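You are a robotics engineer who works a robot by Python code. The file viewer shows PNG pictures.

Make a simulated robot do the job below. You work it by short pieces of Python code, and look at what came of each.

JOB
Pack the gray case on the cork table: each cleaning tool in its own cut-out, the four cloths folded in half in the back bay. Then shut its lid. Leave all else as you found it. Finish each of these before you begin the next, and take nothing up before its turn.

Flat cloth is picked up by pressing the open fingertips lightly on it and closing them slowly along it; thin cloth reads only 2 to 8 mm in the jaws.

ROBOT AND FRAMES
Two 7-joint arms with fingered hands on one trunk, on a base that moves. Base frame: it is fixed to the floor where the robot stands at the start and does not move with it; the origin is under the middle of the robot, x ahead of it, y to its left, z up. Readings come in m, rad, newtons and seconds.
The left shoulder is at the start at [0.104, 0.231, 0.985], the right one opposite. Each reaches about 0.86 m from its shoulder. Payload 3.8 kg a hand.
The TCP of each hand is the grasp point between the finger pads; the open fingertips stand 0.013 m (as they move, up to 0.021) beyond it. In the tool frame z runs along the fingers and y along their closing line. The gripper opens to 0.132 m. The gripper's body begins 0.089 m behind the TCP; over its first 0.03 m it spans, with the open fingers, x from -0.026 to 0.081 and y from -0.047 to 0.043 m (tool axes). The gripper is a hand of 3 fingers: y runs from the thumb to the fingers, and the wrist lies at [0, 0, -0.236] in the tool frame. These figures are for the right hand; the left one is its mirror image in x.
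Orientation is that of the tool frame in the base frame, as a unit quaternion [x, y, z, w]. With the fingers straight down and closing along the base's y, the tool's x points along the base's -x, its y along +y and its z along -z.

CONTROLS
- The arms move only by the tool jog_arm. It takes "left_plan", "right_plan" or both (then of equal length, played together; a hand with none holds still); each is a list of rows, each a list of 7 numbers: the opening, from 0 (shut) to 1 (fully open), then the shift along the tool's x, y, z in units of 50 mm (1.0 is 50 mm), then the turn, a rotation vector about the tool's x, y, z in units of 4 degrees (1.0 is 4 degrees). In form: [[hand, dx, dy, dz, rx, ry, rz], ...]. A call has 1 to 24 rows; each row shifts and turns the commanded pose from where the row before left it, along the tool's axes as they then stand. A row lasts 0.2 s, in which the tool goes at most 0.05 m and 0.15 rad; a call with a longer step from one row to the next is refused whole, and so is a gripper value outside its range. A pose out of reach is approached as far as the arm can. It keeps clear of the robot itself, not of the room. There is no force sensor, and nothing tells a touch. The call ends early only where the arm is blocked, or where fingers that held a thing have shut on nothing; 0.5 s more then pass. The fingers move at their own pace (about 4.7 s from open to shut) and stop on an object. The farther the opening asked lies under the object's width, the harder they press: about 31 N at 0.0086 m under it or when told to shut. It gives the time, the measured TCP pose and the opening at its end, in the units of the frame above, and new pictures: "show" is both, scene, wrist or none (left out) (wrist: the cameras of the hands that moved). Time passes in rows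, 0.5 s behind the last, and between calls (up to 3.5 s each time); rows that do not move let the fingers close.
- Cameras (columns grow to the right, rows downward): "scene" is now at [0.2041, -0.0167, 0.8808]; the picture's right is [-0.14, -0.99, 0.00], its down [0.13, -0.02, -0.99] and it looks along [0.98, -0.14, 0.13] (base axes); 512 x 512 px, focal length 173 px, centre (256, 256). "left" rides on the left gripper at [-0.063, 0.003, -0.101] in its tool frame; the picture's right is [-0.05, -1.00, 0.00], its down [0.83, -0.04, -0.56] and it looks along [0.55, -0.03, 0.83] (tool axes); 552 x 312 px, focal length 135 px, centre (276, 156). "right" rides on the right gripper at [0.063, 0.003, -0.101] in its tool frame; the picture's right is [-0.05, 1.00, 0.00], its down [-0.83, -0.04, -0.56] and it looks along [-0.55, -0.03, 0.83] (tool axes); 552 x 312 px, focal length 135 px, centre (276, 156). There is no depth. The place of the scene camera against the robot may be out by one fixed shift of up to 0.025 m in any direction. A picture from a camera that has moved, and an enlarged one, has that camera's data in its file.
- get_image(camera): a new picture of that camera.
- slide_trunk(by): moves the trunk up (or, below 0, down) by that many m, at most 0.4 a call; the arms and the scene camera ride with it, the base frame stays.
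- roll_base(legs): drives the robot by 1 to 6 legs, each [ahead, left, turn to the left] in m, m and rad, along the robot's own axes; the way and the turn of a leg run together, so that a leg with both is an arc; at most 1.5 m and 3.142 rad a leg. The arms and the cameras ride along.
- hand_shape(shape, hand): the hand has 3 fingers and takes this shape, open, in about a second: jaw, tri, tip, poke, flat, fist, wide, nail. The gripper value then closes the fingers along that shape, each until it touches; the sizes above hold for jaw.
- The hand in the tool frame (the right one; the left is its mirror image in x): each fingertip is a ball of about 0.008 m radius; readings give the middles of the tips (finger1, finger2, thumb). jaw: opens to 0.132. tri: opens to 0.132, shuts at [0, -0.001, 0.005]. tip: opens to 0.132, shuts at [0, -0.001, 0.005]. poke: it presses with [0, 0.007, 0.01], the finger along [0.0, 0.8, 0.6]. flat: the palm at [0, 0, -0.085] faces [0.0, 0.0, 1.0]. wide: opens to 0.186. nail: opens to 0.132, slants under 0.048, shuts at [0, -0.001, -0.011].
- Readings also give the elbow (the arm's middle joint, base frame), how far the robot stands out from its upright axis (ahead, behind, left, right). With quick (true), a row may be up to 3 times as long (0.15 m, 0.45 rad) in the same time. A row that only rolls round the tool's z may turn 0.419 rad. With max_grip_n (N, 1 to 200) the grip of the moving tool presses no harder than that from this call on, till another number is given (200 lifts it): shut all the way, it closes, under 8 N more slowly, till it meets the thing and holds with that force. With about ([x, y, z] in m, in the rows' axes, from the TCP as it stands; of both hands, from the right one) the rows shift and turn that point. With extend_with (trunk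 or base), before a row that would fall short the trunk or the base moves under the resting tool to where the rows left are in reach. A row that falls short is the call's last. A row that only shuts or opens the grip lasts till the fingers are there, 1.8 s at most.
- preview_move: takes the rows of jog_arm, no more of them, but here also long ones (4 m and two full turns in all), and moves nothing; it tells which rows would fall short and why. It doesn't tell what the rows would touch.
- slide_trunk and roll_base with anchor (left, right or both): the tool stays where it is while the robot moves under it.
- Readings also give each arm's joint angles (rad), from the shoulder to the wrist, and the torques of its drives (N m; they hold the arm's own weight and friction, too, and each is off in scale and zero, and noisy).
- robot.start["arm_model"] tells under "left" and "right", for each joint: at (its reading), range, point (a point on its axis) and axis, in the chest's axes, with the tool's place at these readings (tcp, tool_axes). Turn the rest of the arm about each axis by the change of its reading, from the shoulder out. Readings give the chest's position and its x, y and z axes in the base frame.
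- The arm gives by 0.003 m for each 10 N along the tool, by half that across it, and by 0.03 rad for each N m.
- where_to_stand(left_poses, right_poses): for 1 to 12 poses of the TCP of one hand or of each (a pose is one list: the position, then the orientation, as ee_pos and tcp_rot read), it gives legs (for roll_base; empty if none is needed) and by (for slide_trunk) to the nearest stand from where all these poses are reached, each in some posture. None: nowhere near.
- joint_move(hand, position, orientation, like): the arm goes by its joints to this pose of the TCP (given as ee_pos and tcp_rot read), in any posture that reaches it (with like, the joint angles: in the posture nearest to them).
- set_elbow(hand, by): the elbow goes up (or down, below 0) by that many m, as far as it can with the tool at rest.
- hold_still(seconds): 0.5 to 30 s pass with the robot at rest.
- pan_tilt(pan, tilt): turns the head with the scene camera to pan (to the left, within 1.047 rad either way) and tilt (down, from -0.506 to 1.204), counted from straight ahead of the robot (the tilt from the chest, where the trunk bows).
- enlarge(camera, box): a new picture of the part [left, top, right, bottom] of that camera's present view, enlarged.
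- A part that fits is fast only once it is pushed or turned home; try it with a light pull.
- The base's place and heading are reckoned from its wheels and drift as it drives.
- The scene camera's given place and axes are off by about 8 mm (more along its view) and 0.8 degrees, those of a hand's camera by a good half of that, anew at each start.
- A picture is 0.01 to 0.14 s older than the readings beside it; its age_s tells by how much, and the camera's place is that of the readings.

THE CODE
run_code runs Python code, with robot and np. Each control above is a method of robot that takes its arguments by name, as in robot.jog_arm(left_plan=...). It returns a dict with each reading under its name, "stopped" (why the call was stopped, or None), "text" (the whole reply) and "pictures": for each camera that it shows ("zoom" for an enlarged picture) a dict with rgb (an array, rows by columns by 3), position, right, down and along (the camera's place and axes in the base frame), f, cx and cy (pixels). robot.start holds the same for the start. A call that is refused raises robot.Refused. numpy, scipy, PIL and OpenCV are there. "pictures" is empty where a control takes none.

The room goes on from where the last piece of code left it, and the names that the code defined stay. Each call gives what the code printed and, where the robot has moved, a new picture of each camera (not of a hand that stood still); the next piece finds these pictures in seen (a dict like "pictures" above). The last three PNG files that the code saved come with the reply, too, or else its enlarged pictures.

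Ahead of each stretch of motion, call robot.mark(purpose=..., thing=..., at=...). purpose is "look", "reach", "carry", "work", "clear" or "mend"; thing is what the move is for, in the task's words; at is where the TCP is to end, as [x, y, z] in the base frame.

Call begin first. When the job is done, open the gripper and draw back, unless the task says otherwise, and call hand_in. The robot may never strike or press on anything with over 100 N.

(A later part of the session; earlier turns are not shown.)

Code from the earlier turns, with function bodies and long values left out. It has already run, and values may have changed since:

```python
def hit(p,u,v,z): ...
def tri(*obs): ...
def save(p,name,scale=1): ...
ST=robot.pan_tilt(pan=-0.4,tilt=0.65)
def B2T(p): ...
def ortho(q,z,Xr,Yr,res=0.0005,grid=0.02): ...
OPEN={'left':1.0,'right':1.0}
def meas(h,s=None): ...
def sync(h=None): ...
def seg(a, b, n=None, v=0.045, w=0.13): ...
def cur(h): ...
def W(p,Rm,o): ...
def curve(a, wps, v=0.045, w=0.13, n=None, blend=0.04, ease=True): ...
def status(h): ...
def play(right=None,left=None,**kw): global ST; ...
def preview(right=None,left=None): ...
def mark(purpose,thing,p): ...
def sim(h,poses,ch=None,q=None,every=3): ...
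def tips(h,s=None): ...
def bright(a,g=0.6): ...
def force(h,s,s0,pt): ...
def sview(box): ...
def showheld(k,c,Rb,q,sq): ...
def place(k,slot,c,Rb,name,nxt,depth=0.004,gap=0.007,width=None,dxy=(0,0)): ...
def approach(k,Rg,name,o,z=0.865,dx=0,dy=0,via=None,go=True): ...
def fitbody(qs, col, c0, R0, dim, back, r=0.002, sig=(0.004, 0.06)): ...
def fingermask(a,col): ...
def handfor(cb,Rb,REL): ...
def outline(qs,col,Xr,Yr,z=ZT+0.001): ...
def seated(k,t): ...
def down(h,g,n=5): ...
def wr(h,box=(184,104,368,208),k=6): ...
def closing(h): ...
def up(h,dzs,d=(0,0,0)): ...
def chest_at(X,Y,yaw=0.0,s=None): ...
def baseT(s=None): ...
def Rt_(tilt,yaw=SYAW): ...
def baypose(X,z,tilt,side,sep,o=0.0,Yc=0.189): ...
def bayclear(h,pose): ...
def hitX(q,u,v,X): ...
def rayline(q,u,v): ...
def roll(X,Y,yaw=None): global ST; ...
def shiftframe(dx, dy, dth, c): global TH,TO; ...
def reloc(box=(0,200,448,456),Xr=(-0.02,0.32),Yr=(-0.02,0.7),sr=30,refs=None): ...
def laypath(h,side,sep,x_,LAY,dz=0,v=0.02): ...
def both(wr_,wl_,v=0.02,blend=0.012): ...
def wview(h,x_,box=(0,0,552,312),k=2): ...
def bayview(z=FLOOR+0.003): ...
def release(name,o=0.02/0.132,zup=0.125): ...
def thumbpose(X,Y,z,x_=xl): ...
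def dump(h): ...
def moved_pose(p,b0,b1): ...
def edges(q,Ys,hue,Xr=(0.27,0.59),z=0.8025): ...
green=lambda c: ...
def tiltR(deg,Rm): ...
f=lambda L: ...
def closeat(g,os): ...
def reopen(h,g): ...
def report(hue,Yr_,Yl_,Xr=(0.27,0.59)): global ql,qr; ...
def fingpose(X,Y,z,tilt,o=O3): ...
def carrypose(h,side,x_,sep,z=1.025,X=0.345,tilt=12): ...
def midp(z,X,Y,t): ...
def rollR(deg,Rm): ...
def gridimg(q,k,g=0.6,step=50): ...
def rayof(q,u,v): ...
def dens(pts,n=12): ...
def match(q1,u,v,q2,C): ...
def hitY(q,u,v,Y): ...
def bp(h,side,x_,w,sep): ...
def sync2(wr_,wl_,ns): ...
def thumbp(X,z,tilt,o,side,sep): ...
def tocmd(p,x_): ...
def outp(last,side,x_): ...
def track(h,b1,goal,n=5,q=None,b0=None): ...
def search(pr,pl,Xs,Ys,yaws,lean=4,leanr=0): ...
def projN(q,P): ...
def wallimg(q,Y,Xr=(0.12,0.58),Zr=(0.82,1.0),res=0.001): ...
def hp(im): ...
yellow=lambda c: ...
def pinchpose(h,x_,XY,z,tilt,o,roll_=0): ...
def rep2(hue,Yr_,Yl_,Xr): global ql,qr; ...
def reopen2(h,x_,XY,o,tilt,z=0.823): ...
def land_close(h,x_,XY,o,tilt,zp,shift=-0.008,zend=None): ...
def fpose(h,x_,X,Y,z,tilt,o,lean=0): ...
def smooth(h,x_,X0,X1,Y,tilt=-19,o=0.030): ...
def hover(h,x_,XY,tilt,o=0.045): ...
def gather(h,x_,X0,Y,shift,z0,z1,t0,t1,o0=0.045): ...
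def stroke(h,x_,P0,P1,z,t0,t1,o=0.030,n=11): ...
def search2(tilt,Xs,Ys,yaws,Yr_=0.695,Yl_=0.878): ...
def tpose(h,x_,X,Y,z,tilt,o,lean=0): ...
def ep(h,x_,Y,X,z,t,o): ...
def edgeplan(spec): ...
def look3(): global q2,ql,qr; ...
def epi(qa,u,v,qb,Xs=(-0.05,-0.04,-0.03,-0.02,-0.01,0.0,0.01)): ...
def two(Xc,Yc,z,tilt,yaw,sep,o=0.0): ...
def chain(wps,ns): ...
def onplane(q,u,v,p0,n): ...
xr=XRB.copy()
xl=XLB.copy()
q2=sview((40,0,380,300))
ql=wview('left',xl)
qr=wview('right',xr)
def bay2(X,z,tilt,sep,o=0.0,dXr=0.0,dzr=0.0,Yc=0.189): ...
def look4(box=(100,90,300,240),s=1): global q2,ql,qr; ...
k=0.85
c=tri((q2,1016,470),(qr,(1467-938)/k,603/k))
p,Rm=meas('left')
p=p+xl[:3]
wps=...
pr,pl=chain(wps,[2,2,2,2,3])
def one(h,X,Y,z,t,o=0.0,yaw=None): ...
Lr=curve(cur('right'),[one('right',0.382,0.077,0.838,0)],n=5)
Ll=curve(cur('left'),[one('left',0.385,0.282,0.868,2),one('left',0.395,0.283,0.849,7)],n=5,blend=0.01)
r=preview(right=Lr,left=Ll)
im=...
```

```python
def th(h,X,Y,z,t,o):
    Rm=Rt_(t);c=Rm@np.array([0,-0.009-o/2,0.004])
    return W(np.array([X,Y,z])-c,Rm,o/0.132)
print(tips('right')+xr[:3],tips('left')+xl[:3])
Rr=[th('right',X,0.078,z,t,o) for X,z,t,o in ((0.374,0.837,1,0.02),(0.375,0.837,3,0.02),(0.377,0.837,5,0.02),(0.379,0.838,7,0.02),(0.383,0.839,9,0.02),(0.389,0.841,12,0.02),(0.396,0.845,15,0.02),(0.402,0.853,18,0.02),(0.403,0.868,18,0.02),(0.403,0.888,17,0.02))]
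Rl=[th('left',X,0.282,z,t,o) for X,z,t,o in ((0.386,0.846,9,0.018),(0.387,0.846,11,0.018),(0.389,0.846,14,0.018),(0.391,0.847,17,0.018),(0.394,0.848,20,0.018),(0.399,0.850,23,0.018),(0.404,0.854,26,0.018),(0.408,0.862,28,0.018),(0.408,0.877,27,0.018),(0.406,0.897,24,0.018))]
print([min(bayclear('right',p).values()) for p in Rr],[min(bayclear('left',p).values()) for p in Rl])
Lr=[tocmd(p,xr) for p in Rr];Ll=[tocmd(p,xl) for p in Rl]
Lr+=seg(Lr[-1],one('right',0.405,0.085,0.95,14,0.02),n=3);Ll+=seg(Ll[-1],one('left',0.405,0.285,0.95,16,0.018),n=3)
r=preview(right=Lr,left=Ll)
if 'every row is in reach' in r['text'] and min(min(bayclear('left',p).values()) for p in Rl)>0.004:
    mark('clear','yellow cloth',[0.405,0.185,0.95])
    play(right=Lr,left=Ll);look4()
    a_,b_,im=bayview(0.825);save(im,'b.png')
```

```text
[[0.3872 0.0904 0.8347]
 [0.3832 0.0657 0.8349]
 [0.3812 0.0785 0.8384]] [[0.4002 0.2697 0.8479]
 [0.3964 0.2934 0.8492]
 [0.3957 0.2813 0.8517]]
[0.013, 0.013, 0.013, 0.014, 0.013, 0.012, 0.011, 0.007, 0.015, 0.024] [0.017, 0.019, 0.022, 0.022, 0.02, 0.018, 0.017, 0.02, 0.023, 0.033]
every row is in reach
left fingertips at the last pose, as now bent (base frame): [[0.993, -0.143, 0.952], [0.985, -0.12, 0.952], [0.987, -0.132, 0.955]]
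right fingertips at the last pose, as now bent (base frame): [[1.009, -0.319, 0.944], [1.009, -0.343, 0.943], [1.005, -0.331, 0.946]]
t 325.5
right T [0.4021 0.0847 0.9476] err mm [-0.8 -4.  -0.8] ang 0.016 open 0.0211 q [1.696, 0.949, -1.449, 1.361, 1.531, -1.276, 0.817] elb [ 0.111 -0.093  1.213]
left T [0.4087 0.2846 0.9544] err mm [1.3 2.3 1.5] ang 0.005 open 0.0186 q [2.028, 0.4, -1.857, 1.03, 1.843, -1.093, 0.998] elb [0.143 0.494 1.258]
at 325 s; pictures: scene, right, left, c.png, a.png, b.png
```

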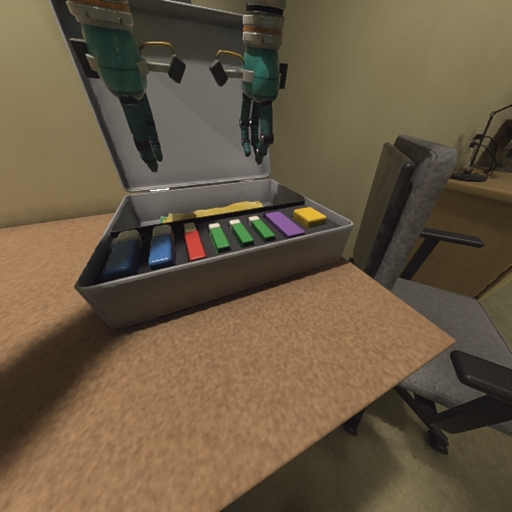

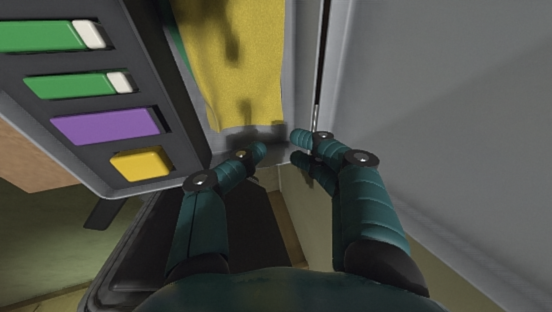

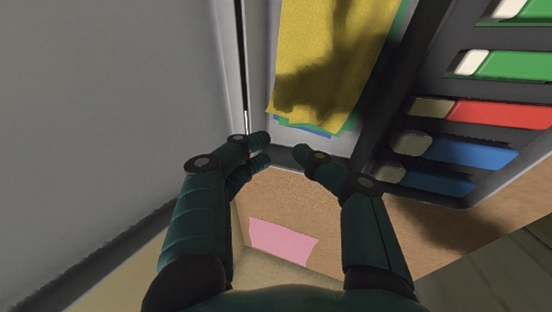

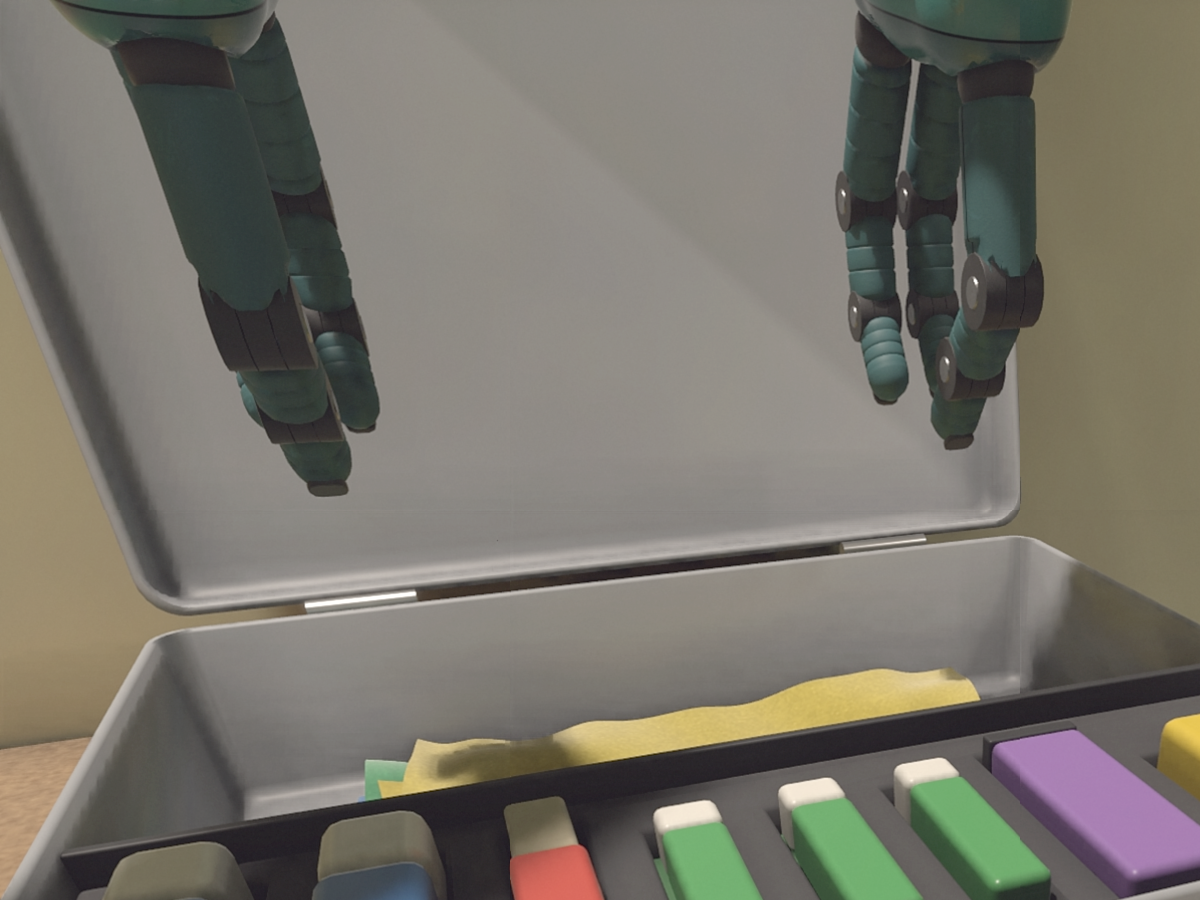

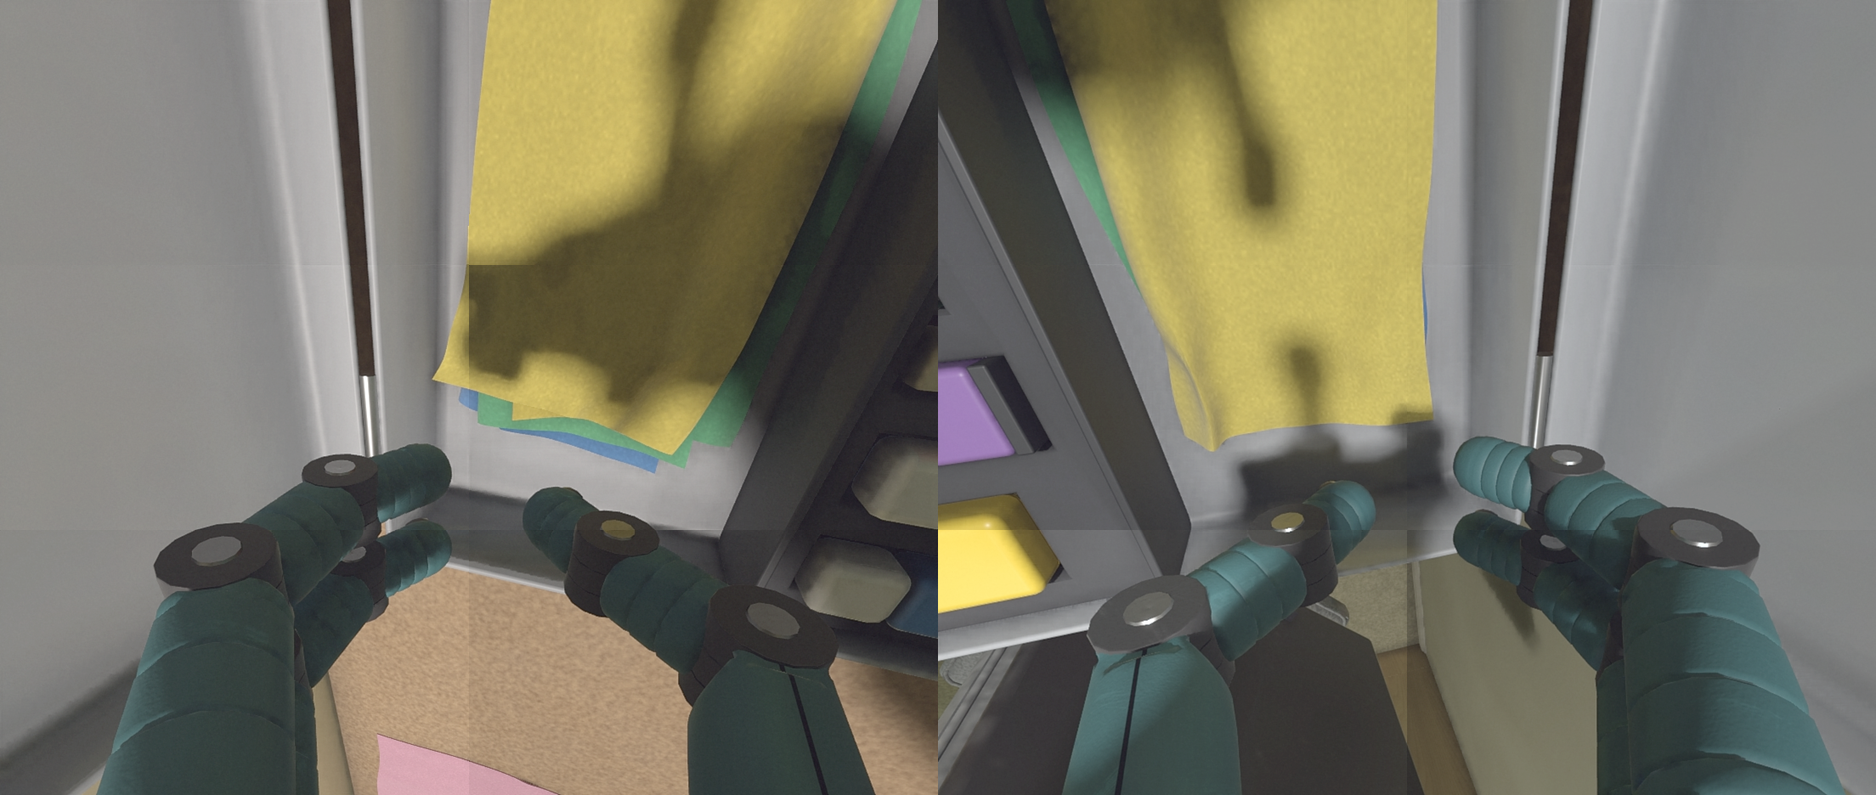

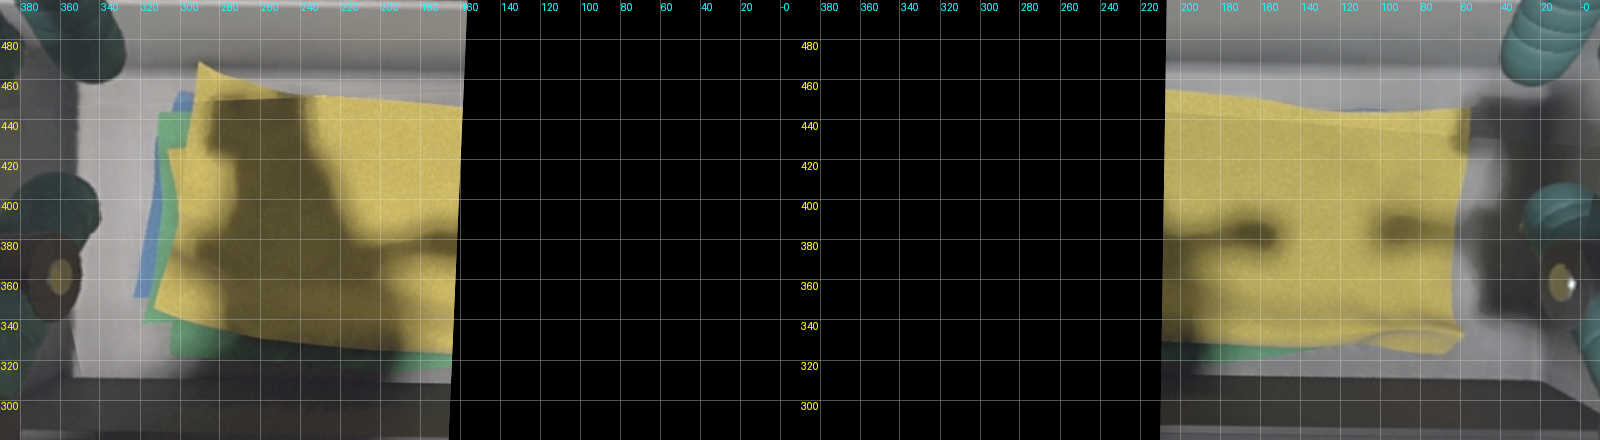

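```python
k=0.85
print('top L',tri((q2,416,739),(ql,432/k,379/k)),'bot L',tri((q2,380,781),(ql,513/k,419/k)),'green L',tri((q2,365,760),(ql,478/k,423/k)))
print('top R',tri((q2,950,669),(qr,(1434-938)/k,419/k)))
for z in (0.82,0.83): print('fold L',hit(ql,673/k,455/k,z).round(3),'fold R',hit(qr,(1215-938)/k,451/k,z).round(3),hit(qr,(1184-938)/k,435/k,z).round(3))
print('back edge',[hitX(q2,u,v,0.445).round(3) for u,v in ((470,738),(540,738),(600,721),(700,708),(760,700),(820,680),(880,669))])
q3=sview((150,195,275,230));save(bright(q3['rgb'],0.7),'c.png',2.4)
a=wview('left',xl,(230,70,370,160),6);b=wview('right',xr,(180,70,320,160),6);save(bright(np.hstack([a['rgb'],b['rgb']]),0.6),'a.png',1.1)
```

```text
top L (array([0.4708, 0.2918, 0.8215]), [0.0006262897665594721, 0.0006262897665595475]) bot L (array([0.4253, 0.3056, 0.825 ]), [0.00022757032897897264, 0.00022757032897884446]) green L (array([0.4434, 0.31  , 0.8269]), [0.0005905843303255965, 0.0005905843303256385])
top R (array([0.4464, 0.0552, 0.8251]), [5.834139213308757e-05, 5.834139213302427e-05])
fold L [0.345 0.314 0.82 ] fold R [0.333 0.056 0.82 ] [0.321 0.067 0.82 ]
fold L [0.346 0.31  0.83 ] fold R [0.335 0.06  0.83 ] [0.324 0.07  0.83 ]
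back edge [array([0.445, 0.271, 0.829]), array([0.445, 0.244, 0.824]), array([0.445, 0.219, 0.827]), array([0.445, 0.176, 0.826]), array([0.445, 0.149, 0.825]), array([0.445, 0.12 , 0.83 ]), array([0.445, 0.091, 0.831])]
at 325 s; pictures: c.png, a.png
```

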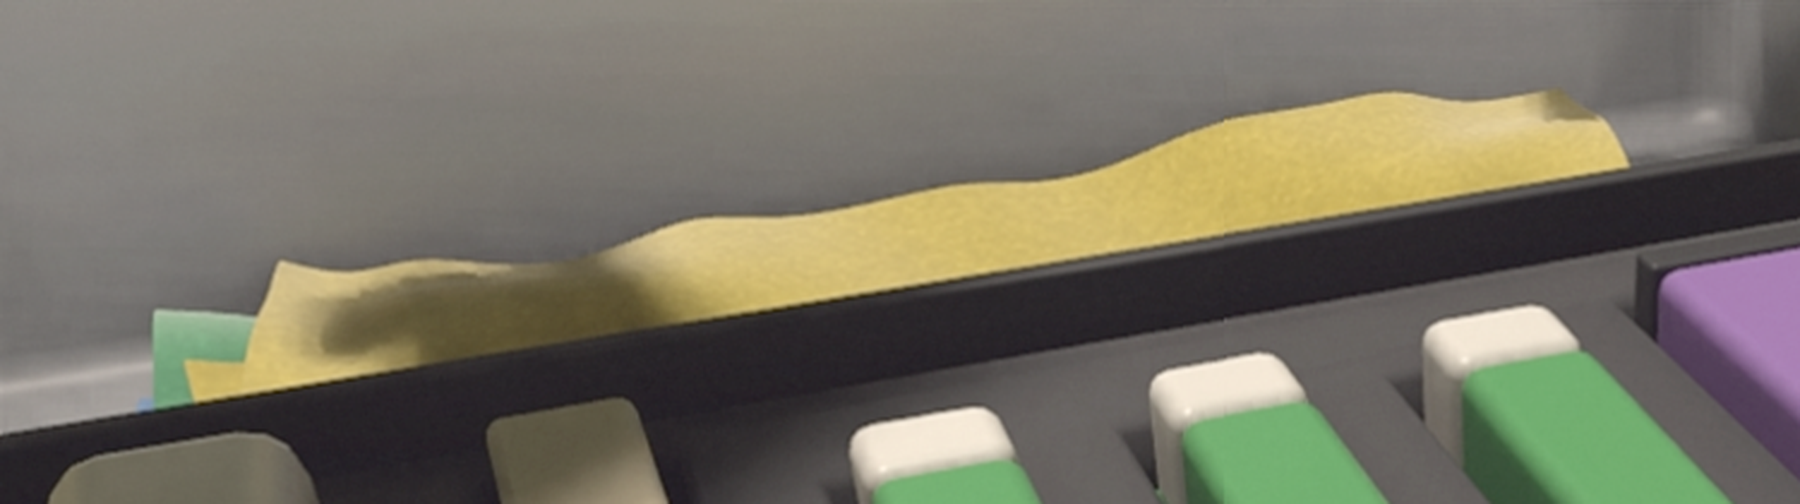

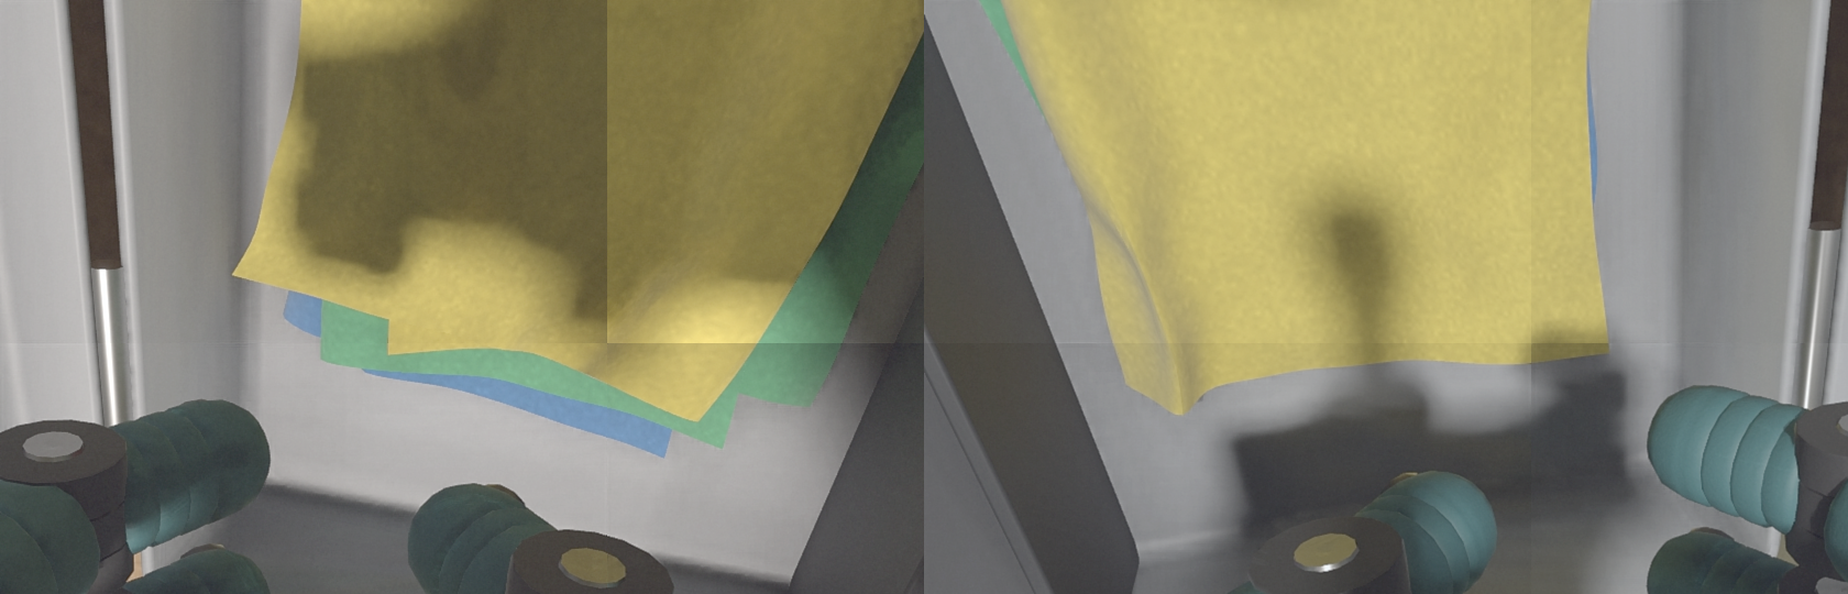

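```python
def fg(X,Y,z,t,o):
    Rm=Rt_(t);c=Rm@np.array([0,0.008+o/2,0.005])
    return W(np.array([X,Y,z])-c,Rm,o/0.132)
for X,t in ((0.42,4),(0.415,0),(0.41,-4),(0.40,-6),(0.39,-8),(0.38,-10),(0.37,-14),(0.365,-16),(0.36,-20)):
    p=fg(X,0.275,0.826,t,0.013);print(X,t,bayclear('left',p),(p[0]-0.236*p[1][:,2]).round(3))
print(baseT(),ST['stands out'])
```

```text
0.42 4 {'foam': 0.036, 'back': 0.007, 'left': 0.065, 'right': 0.19, 'floor': 0.008, 'lid': 0.018} [0.389 0.276 1.065]
0.415 0 {'foam': 0.034, 'back': 0.009, 'left': 0.066, 'right': 0.191, 'floor': 0.009, 'lid': 0.02} [0.401 0.275 1.067]
0.41 -4 {'foam': 0.032, 'back': 0.011, 'left': 0.066, 'right': 0.191, 'floor': 0.009, 'lid': 0.023} [0.412 0.275 1.067]
0.4 -6 {'foam': 0.023, 'back': 0.02, 'left': 0.066, 'right': 0.191, 'floor': 0.009, 'lid': 0.031} [0.411 0.275 1.067]
0.39 -8 {'foam': 0.015, 'back': 0.028, 'left': 0.066, 'right': 0.19, 'floor': 0.009, 'lid': 0.04} [0.409 0.275 1.067]
0.38 -10 {'foam': 0.007, 'back': 0.037, 'left': 0.066, 'right': 0.19, 'floor': 0.009, 'lid': 0.049} [0.408 0.275 1.066]
0.37 -14 {'foam': 0.002, 'back': 0.045, 'left': 0.066, 'right': 0.19, 'floor': 0.009, 'lid': 0.051} [0.414 0.274 1.063]
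0.365 -16 {'foam': 0.0, 'back': 0.049, 'left': 0.066, 'right': 0.189, 'floor': 0.009, 'lid': 0.048} [0.417 0.274 1.062]
0.36 -20 {'foam': 0.002, 'back': 0.052, 'left': 0.066, 'right': 0.189, 'floor': 0.009, 'lid': 0.036} [0.429 0.274 1.057]
(np.float64(-0.21385204015006812), np.float64(0.29853566004739546), np.float64(-0.0028848927722322504)) [0.67, 0.28, 0.3, 0.46]
at 325 s; pictures: none, as the robot has not moved
```

```python
mark('mend','yellow cloth',[0.39,0.18,0.835])
ST=robot.roll_base(legs=[[0.035,0,0]],anchor='both');print(ST['stopped'],baseT());sync()
q=reloc();sync();status('right');status('left')
YLs,YRs=0.268,0.088
Ll=curve(cur('left'),[tocmd(fg(0.405,YLs,0.885,4,0.013),xl),tocmd(fg(0.413,YLs,0.85,1,0.013),xl),tocmd(fg(0.413,YLs,0.838,0,0.013),xl)],v=0.025,blend=0.02)
Lr=curve(cur('right'),[tocmd(fg(0.397,YRs,0.885,0,0.013),xr),tocmd(fg(0.398,YRs,0.85,-4,0.013),xr),tocmd(fg(0.398,YRs,0.835,-5,0.013),xr)],n=len(Ll),blend=0.02)
r=preview(right=Lr,left=Ll)
if 'every row is in reach' in r['text']:
    play(right=Lr,left=Ll);sA=ST
    print(tips('right')+xr[:3],tips('left')+xl[:3])
    ql=wview('left',xl,(138,0,414,234),4); qr=wview('right',xr,(138,0,414,234),4)
    save(bright(np.hstack([ql['rgb'],qr['rgb']]),0.6),'a.png',0.85)
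```

```text
None (np.float64(-0.17707085097953515), np.float64(0.2967937865728084), np.float64(-0.0008848927722322486))
reloc n 298 inl 257 med 0.46 [-0.1  0.1 -0.1  0.1 -0.2 -0.2]
reloc n 289 inl 261 med 0.39 [-0.  -0.  -0.1  0.1 -0.2 -0. ]
base [-0.1772  0.2969 -0.0011]
right T [0.4045 0.0845 0.9472] err mm [0. 0. 0.] ang 0.000 open 0.0211 q [1.686, 1.033, -1.443, 1.55, 1.501, -1.281, 0.927] elb [ 0.133 -0.116  1.218]
left T [0.4108 0.2851 0.9528] err mm [0. 0. 0.] ang 0.000 open 0.0186 q [2.073, 0.469, -1.873, 1.253, 1.789, -1.058, 1.157] elb [0.175 0.512 1.278]
every row is in reach
left fingertips at the last pose, as now bent (base frame): [[0.999, -0.162, 0.841], [0.995, -0.138, 0.841], [0.961, -0.155, 0.842]]
right fingertips at the last pose, as now bent (base frame): [[1.0, -0.313, 0.832], [1.002, -0.337, 0.832], [0.963, -0.329, 0.836]]
t 329.1
right T [0.381  0.0912 0.8383] err mm [-0.8 -0.7  0.6] ang 0.005 open 0.0115 q [1.531, 0.796, -1.445, 1.148, 1.676, -1.384, 0.667] elb [ 0.16  -0.065  1.149]
left T [0.4007 0.2649 0.8467] err mm [-0.3 -0.7  1.8] ang 0.004 open 0.0118 q [1.794, 0.183, -1.761, 0.667, 1.932, -1.253, 0.789] elb [0.176 0.449 1.163]
[[0.3972 0.0994 0.8364]
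 [0.396  0.0753 0.8339]
 [0.3683 0.0882 0.8392]] [[0.4125 0.2551 0.84  ]
 [0.4142 0.2794 0.8394]
 [0.3825 0.2676 0.84  ]]
at 329 s; pictures: scene, right, left, a.png
```

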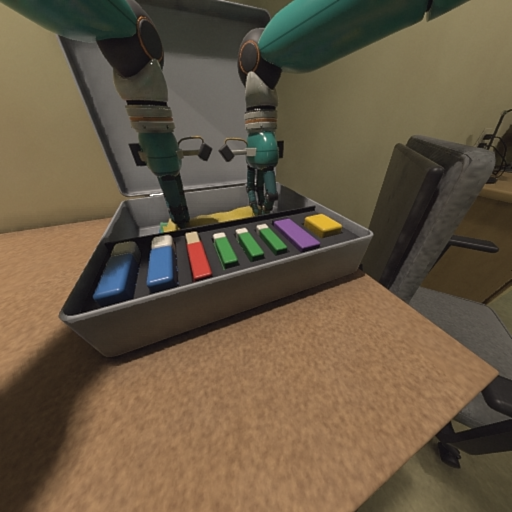

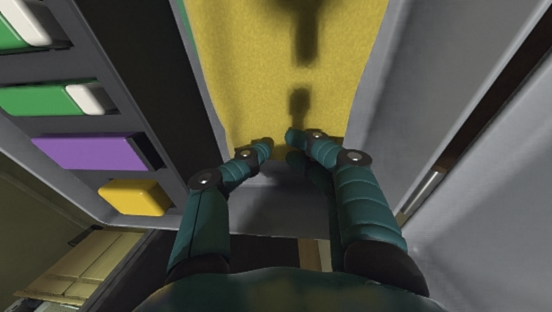

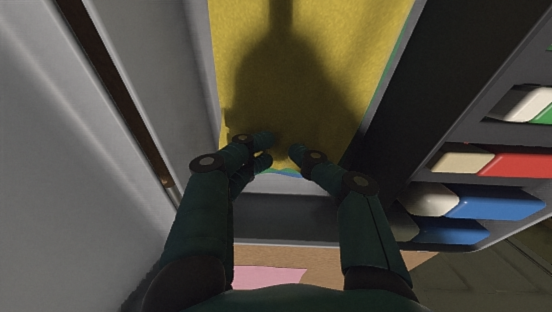

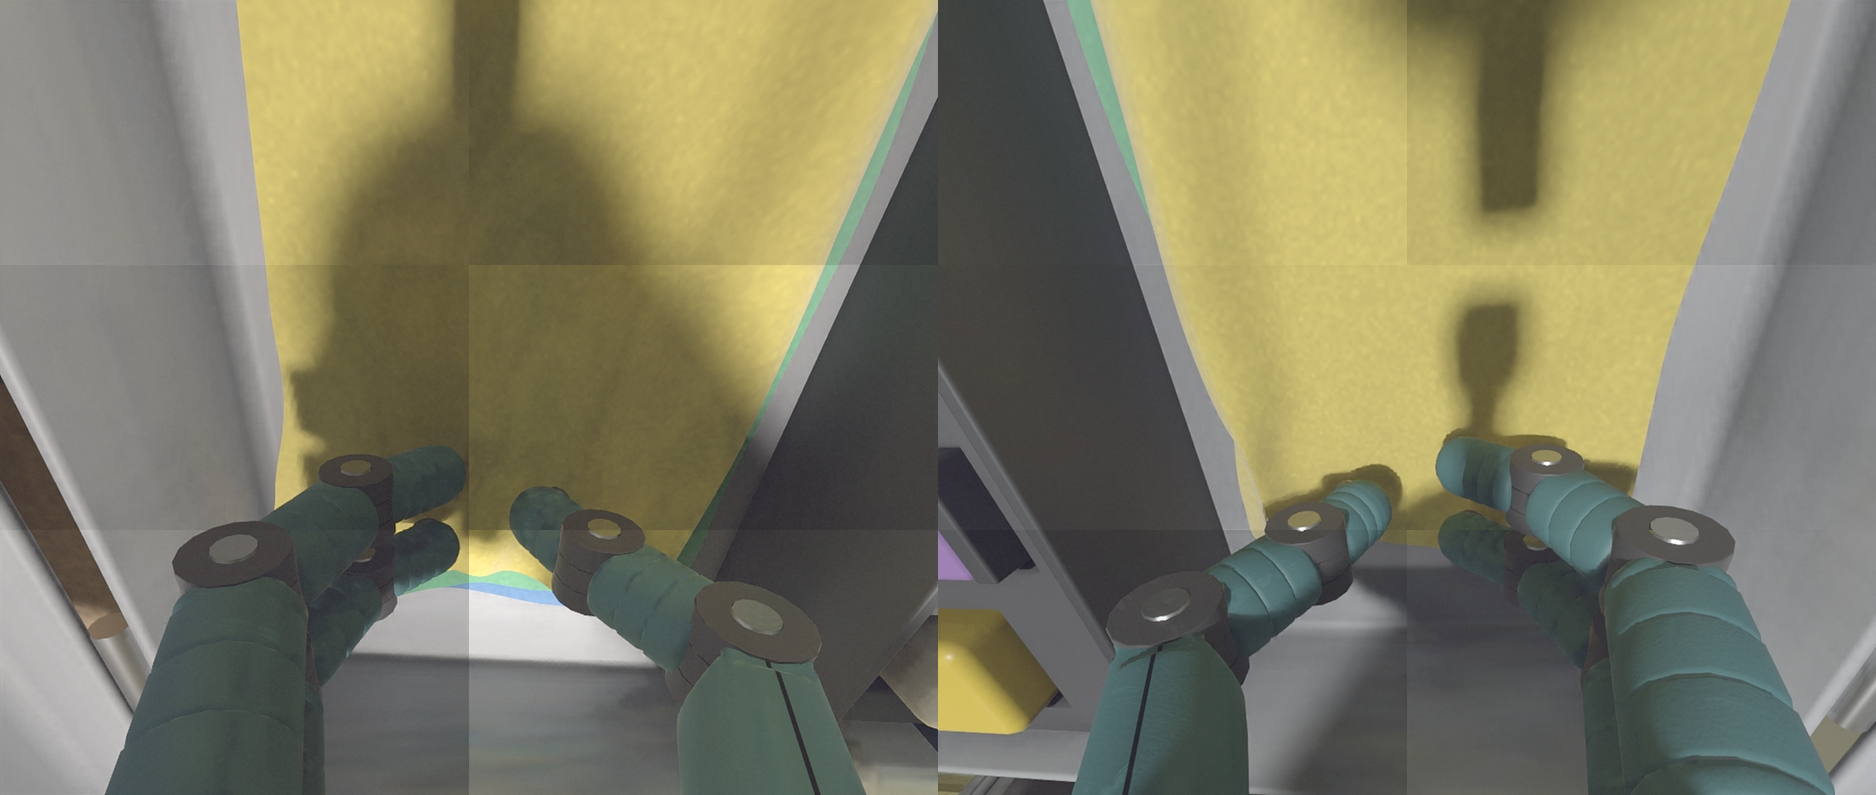

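```python
def dz(h,d): c=cur(h);return W(c[0]+np.array([0,0,d]),c[1],c[2])
def rd():
    for h,x_ in (('right',xr),('left',xl)):
        print(h,(tips(h)+x_[:3])[:,2].round(4),'tool',np.array(ST[h+'_fingertips'])[:,1:].round(4).tolist(),'F',force(h,ST,sA,meas(h)[0]).round(1))
rd()
play(right=[dz('right',-0.004),dz('right',-0.008),dz('right',-0.010)],left=[dz('left',-0.005),dz('left',-0.010),dz('left',-0.012)]);rd()
ql=wview('left',xl,(138,0,414,234),4); qr=wview('right',xr,(138,0,414,234),4)
save(bright(np.hstack([ql['rgb'],qr['rgb']]),0.6),'a.png',0.85)
```

```text
right [0.8364 0.8339 0.8392] tool [[0.0143, 0.0042], [0.0137, 0.0066], [-0.0146, 0.0041]] F [0. 0. 0.]
left [0.84   0.8394 0.84  ] tool [[0.0143, 0.0049], [0.0158, 0.0057], [-0.0158, 0.0045]] F [0. 0. 0.]
t 330.0
right T [0.3808 0.0913 0.8282] err mm [-1.1 -0.7  0.5] ang 0.004 open 0.0115 q [1.531, 0.785, -1.48, 1.136, 1.691, -1.354, 0.66] elb [ 0.16  -0.062  1.147]
left T [0.4009 0.266  0.8342] err mm [-0.   0.5  1.3] ang 0.005 open 0.0118 q [1.768, 0.166, -1.761, 0.637, 1.923, -1.243, 0.777] elb [0.175 0.446 1.154]
right [0.8263 0.8238 0.8292] tool [[0.0143, 0.0042], [0.0137, 0.0066], [-0.0146, 0.0041]] F [-0.5 -0.8  1.6]
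left [0.8275 0.8269 0.8275] tool [[0.0143, 0.0049], [0.0158, 0.0057], [-0.0158, 0.0045]] F [0.3 0.5 1.5]
at 330 s; pictures: scene, right, left, a.png
```

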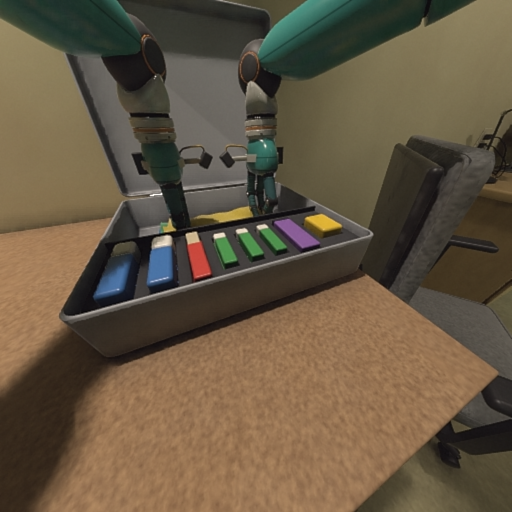

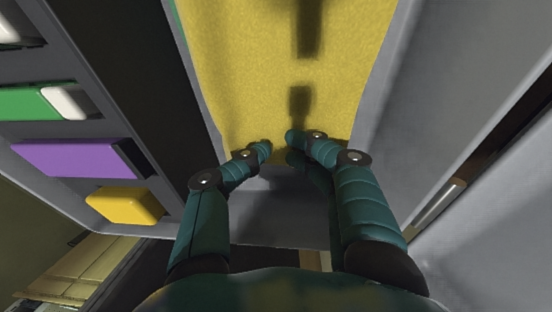

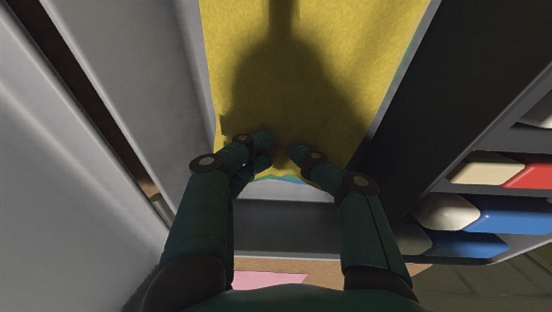

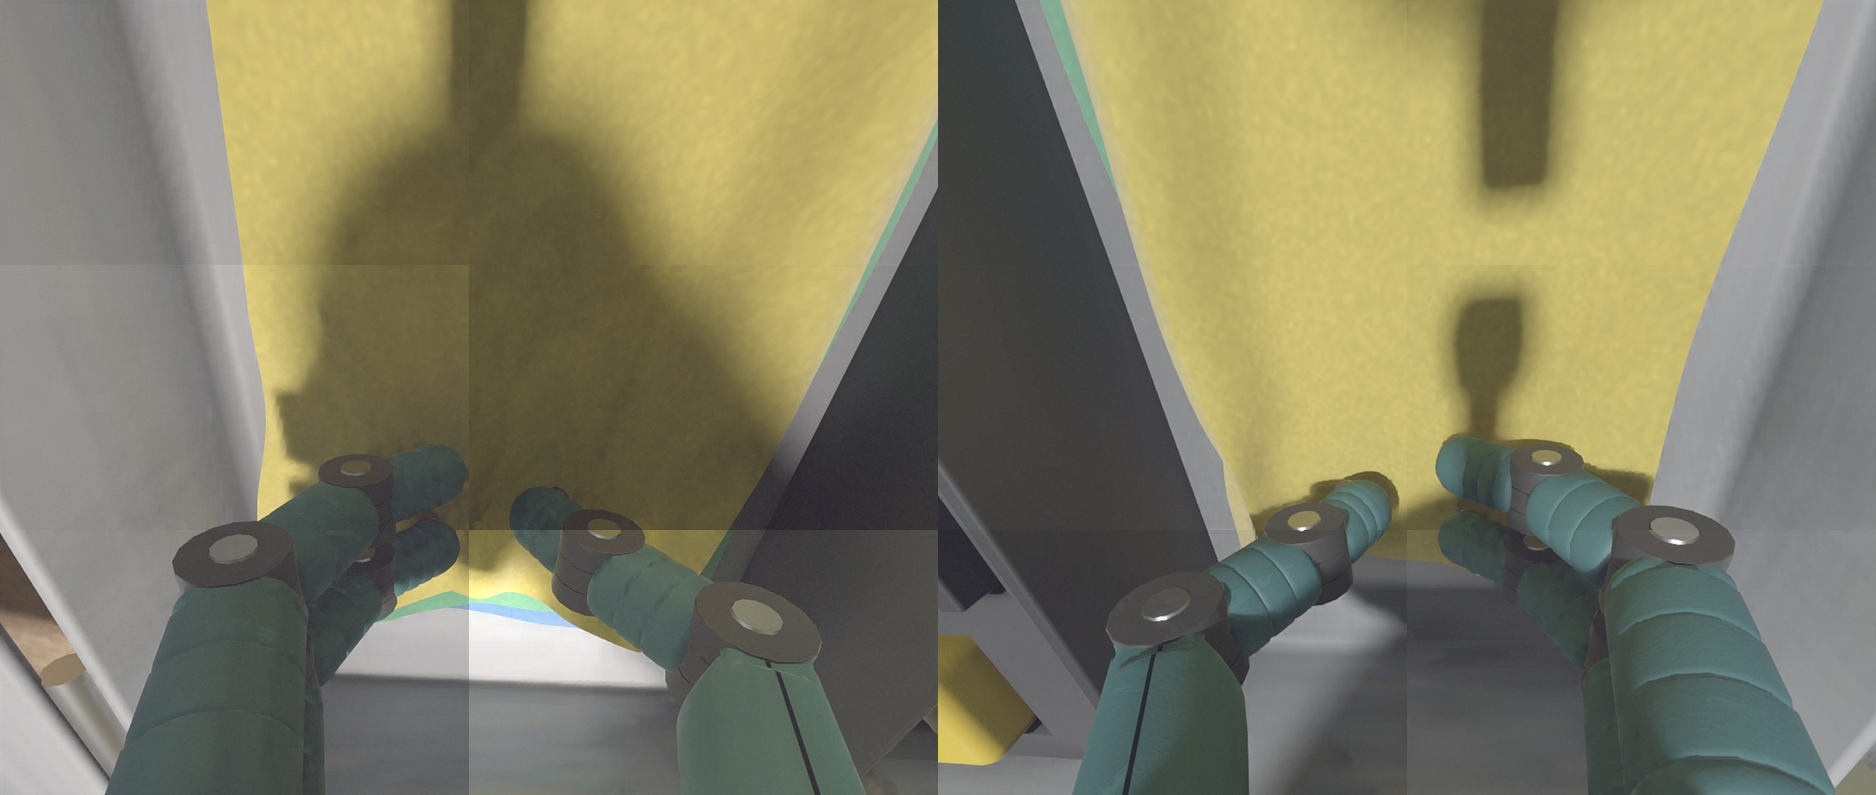

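```python
f0={h:np.array(ST[h+'_fingertips']) for h in ('right','left')}
def defl(h): return np.abs(np.array(ST[h+'_fingertips'])-f0[h]).max()
todo={'right','left'}
for i in range(5):
    play(**{h:[dz(h,-0.0025)] for h in todo});rd()
    todo={h for h in todo if defl(h)<0.00025}
    if not todo: break
ql=wview('left',xl,(138,0,414,234),4); qr=wview('right',xr,(138,0,414,234),4)
save(bright(np.hstack([ql['rgb'],qr['rgb']]),0.6),'a.png',0.85)
```

```text
t 330.7
right T [0.3808 0.0915 0.8261] err mm [-1.  -0.5  0.9] ang 0.005 open 0.0115 q [1.527, 0.782, -1.48, 1.133, 1.689, -1.351, 0.658] elb [ 0.16  -0.062  1.146]
left T [0.4006 0.2656 0.8315] err mm [-0.3  0.   1.1] ang 0.005 open 0.0118 q [1.765, 0.161, -1.761, 0.63, 1.922, -1.241, 0.775] elb [0.174 0.445 1.152]
right [0.8242 0.8217 0.827 ] tool [[0.0143, 0.0042], [0.0137, 0.0066], [-0.0146, 0.0041]] F [ 0.5  0.1 -1.3]
left [0.8248 0.8242 0.8248] tool [[0.0143, 0.0049], [0.0158, 0.0057], [-0.0158, 0.0045]] F [ 0.7  0.9 -1.2]
t 331.3
right T [0.3811 0.0919 0.8237] err mm [-0.7 -0.   1. ] ang 0.003 open 0.0115 q [1.524, 0.778, -1.48, 1.127, 1.688, -1.347, 0.656] elb [ 0.16  -0.061  1.145]
left T [0.4001 0.2655 0.8292] err mm [-0.8  0.   1.3] ang 0.005 open 0.0118 q [1.759, 0.157, -1.761, 0.625, 1.92, -1.239, 0.771] elb [0.173 0.444 1.151]
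right [0.8218 0.8208 0.8246] tool [[0.0143, 0.0042], [0.014, 0.0051], [-0.0146, 0.0041]] F [-0.9 -0.8 -0.6]
left [0.8225 0.8219 0.8225] tool [[0.0143, 0.0049], [0.0158, 0.0057], [-0.0158, 0.0045]] F [0.6 0.3 0.4]
t 331.9
left T [0.4004 0.2657 0.8272] err mm [-0.5  0.2  1.8] ang 0.005 open 0.0118 q [1.756, 0.152, -1.761, 0.618, 1.916, -1.237, 0.77] elb [0.173 0.443 1.149]
right [0.8218 0.8208 0.8246] tool [[0.0143, 0.0042], [0.014, 0.0051], [-0.0146, 0.0041]] F [-0.5 -0.6 -0.2]
left [0.8205 0.8199 0.8205] tool [[0.0143, 0.0049], [0.0158, 0.0057], [-0.0158, 0.0045]] F [ 1.4 -0.2 -3.4]
t 332.7
left T [0.4003 0.2654 0.8258] err mm [-0.6 -0.1  2.9] ang 0.005 open 0.0122 q [1.751, 0.148, -1.759, 0.609, 1.915, -1.237, 0.766] elb [0.173 0.442 1.147]
right [0.8219 0.8205 0.8247] tool [[0.0143, 0.0042], [0.0151, 0.0054], [-0.0146, 0.0041]] F [ 0.6  0.1 -2. ]
left [0.8191 0.819  0.8191] tool [[0.0143, 0.0049], [0.0144, 0.0052], [-0.0158, 0.0045]] F [ 1.1  0.1 -5.9]
at 333 s; pictures: scene, right, left, a.png
```

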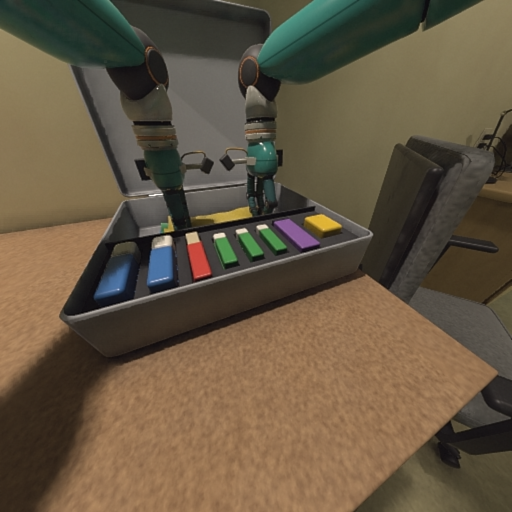

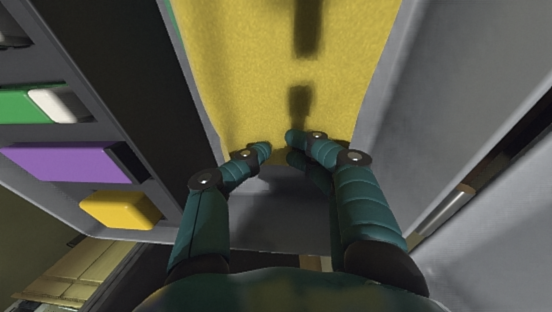

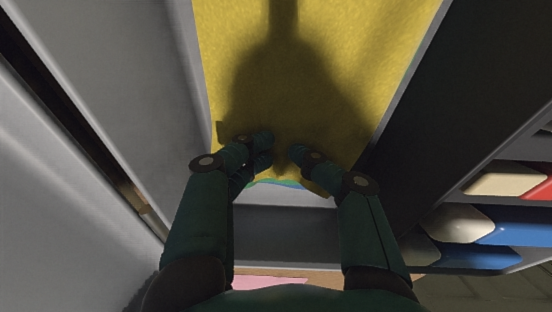

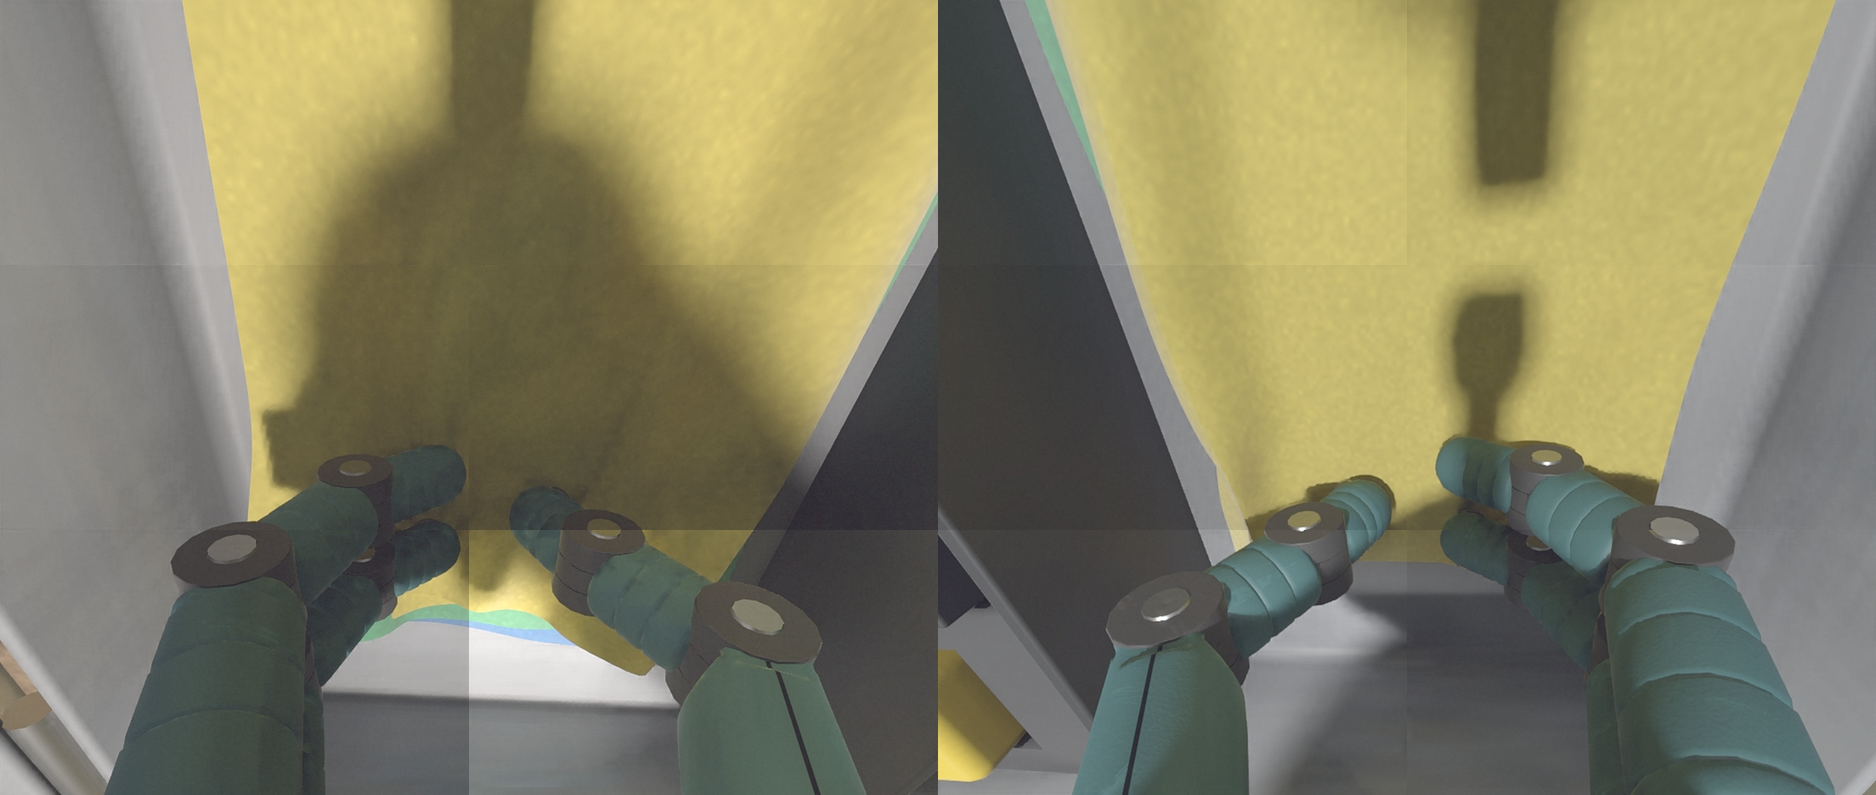

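```python
Ll=[tocmd(fg(X,YLs+dy,0.8185,t,0.013),xl) for X,dy,t in ((0.413,0,-1),(0.411,0,-2),(0.407,0.001,-3.5),(0.402,0.003,-5),(0.398,0.004,-6))]
Lr=[tocmd(fg(X,YRs,0.8193,t,0.013),xr) for X,t in ((0.398,-5),(0.397,-6),(0.394,-7),(0.390,-8),(0.387,-9))]
play(right=Lr,left=Ll);rd()
def look5():
    global ql,qr,q2
    ql=wview('left',xl,(138,0,414,234),4); qr=wview('right',xr,(138,0,414,234),4)
    save(bright(np.hstack([ql['rgb'],qr['rgb']]),0.6),'a.png',0.85)
    a=ortho(ql,0.824,(0.29,0.49),(0.16,0.36),0.0004);b=ortho(qr,0.82,(0.29,0.49),(0.01,0.21),0.0004);save(bright(np.hstack([a,b]),0.6),'b.png',1.4)
    q2=sview((140,185,300,245));save(bright(q2['rgb'],0.7),'c.png',1.8)
look5()
```

```text
t 334.0
right T [0.3706 0.0915 0.8241] err mm [-0.7 -0.5  1.2] ang 0.004 open 0.0125 q [1.524, 0.756, -1.475, 1.084, 1.723, -1.41, 0.63] elb [ 0.163 -0.055  1.142]
left T [0.3868 0.2701 0.8286] err mm [0.3 0.6 1.7] ang 0.005 open 0.0131 q [1.731, 0.101, -1.719, 0.476, 1.962, -1.36, 0.67] elb [0.167 0.43  1.138]
right [0.8212 0.8199 0.8261] tool [[0.0143, 0.0042], [0.0151, 0.0054], [-0.0146, 0.0041]] F [-0.5 -0.3 -0.2]
left [0.82   0.82   0.8236] tool [[0.0144, 0.0053], [0.0152, 0.0054], [-0.0161, 0.0045]] F [-0.2  0.8 -1.7]
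at 334 s; pictures: scene, right, left, a.png, b.png, c.png
```

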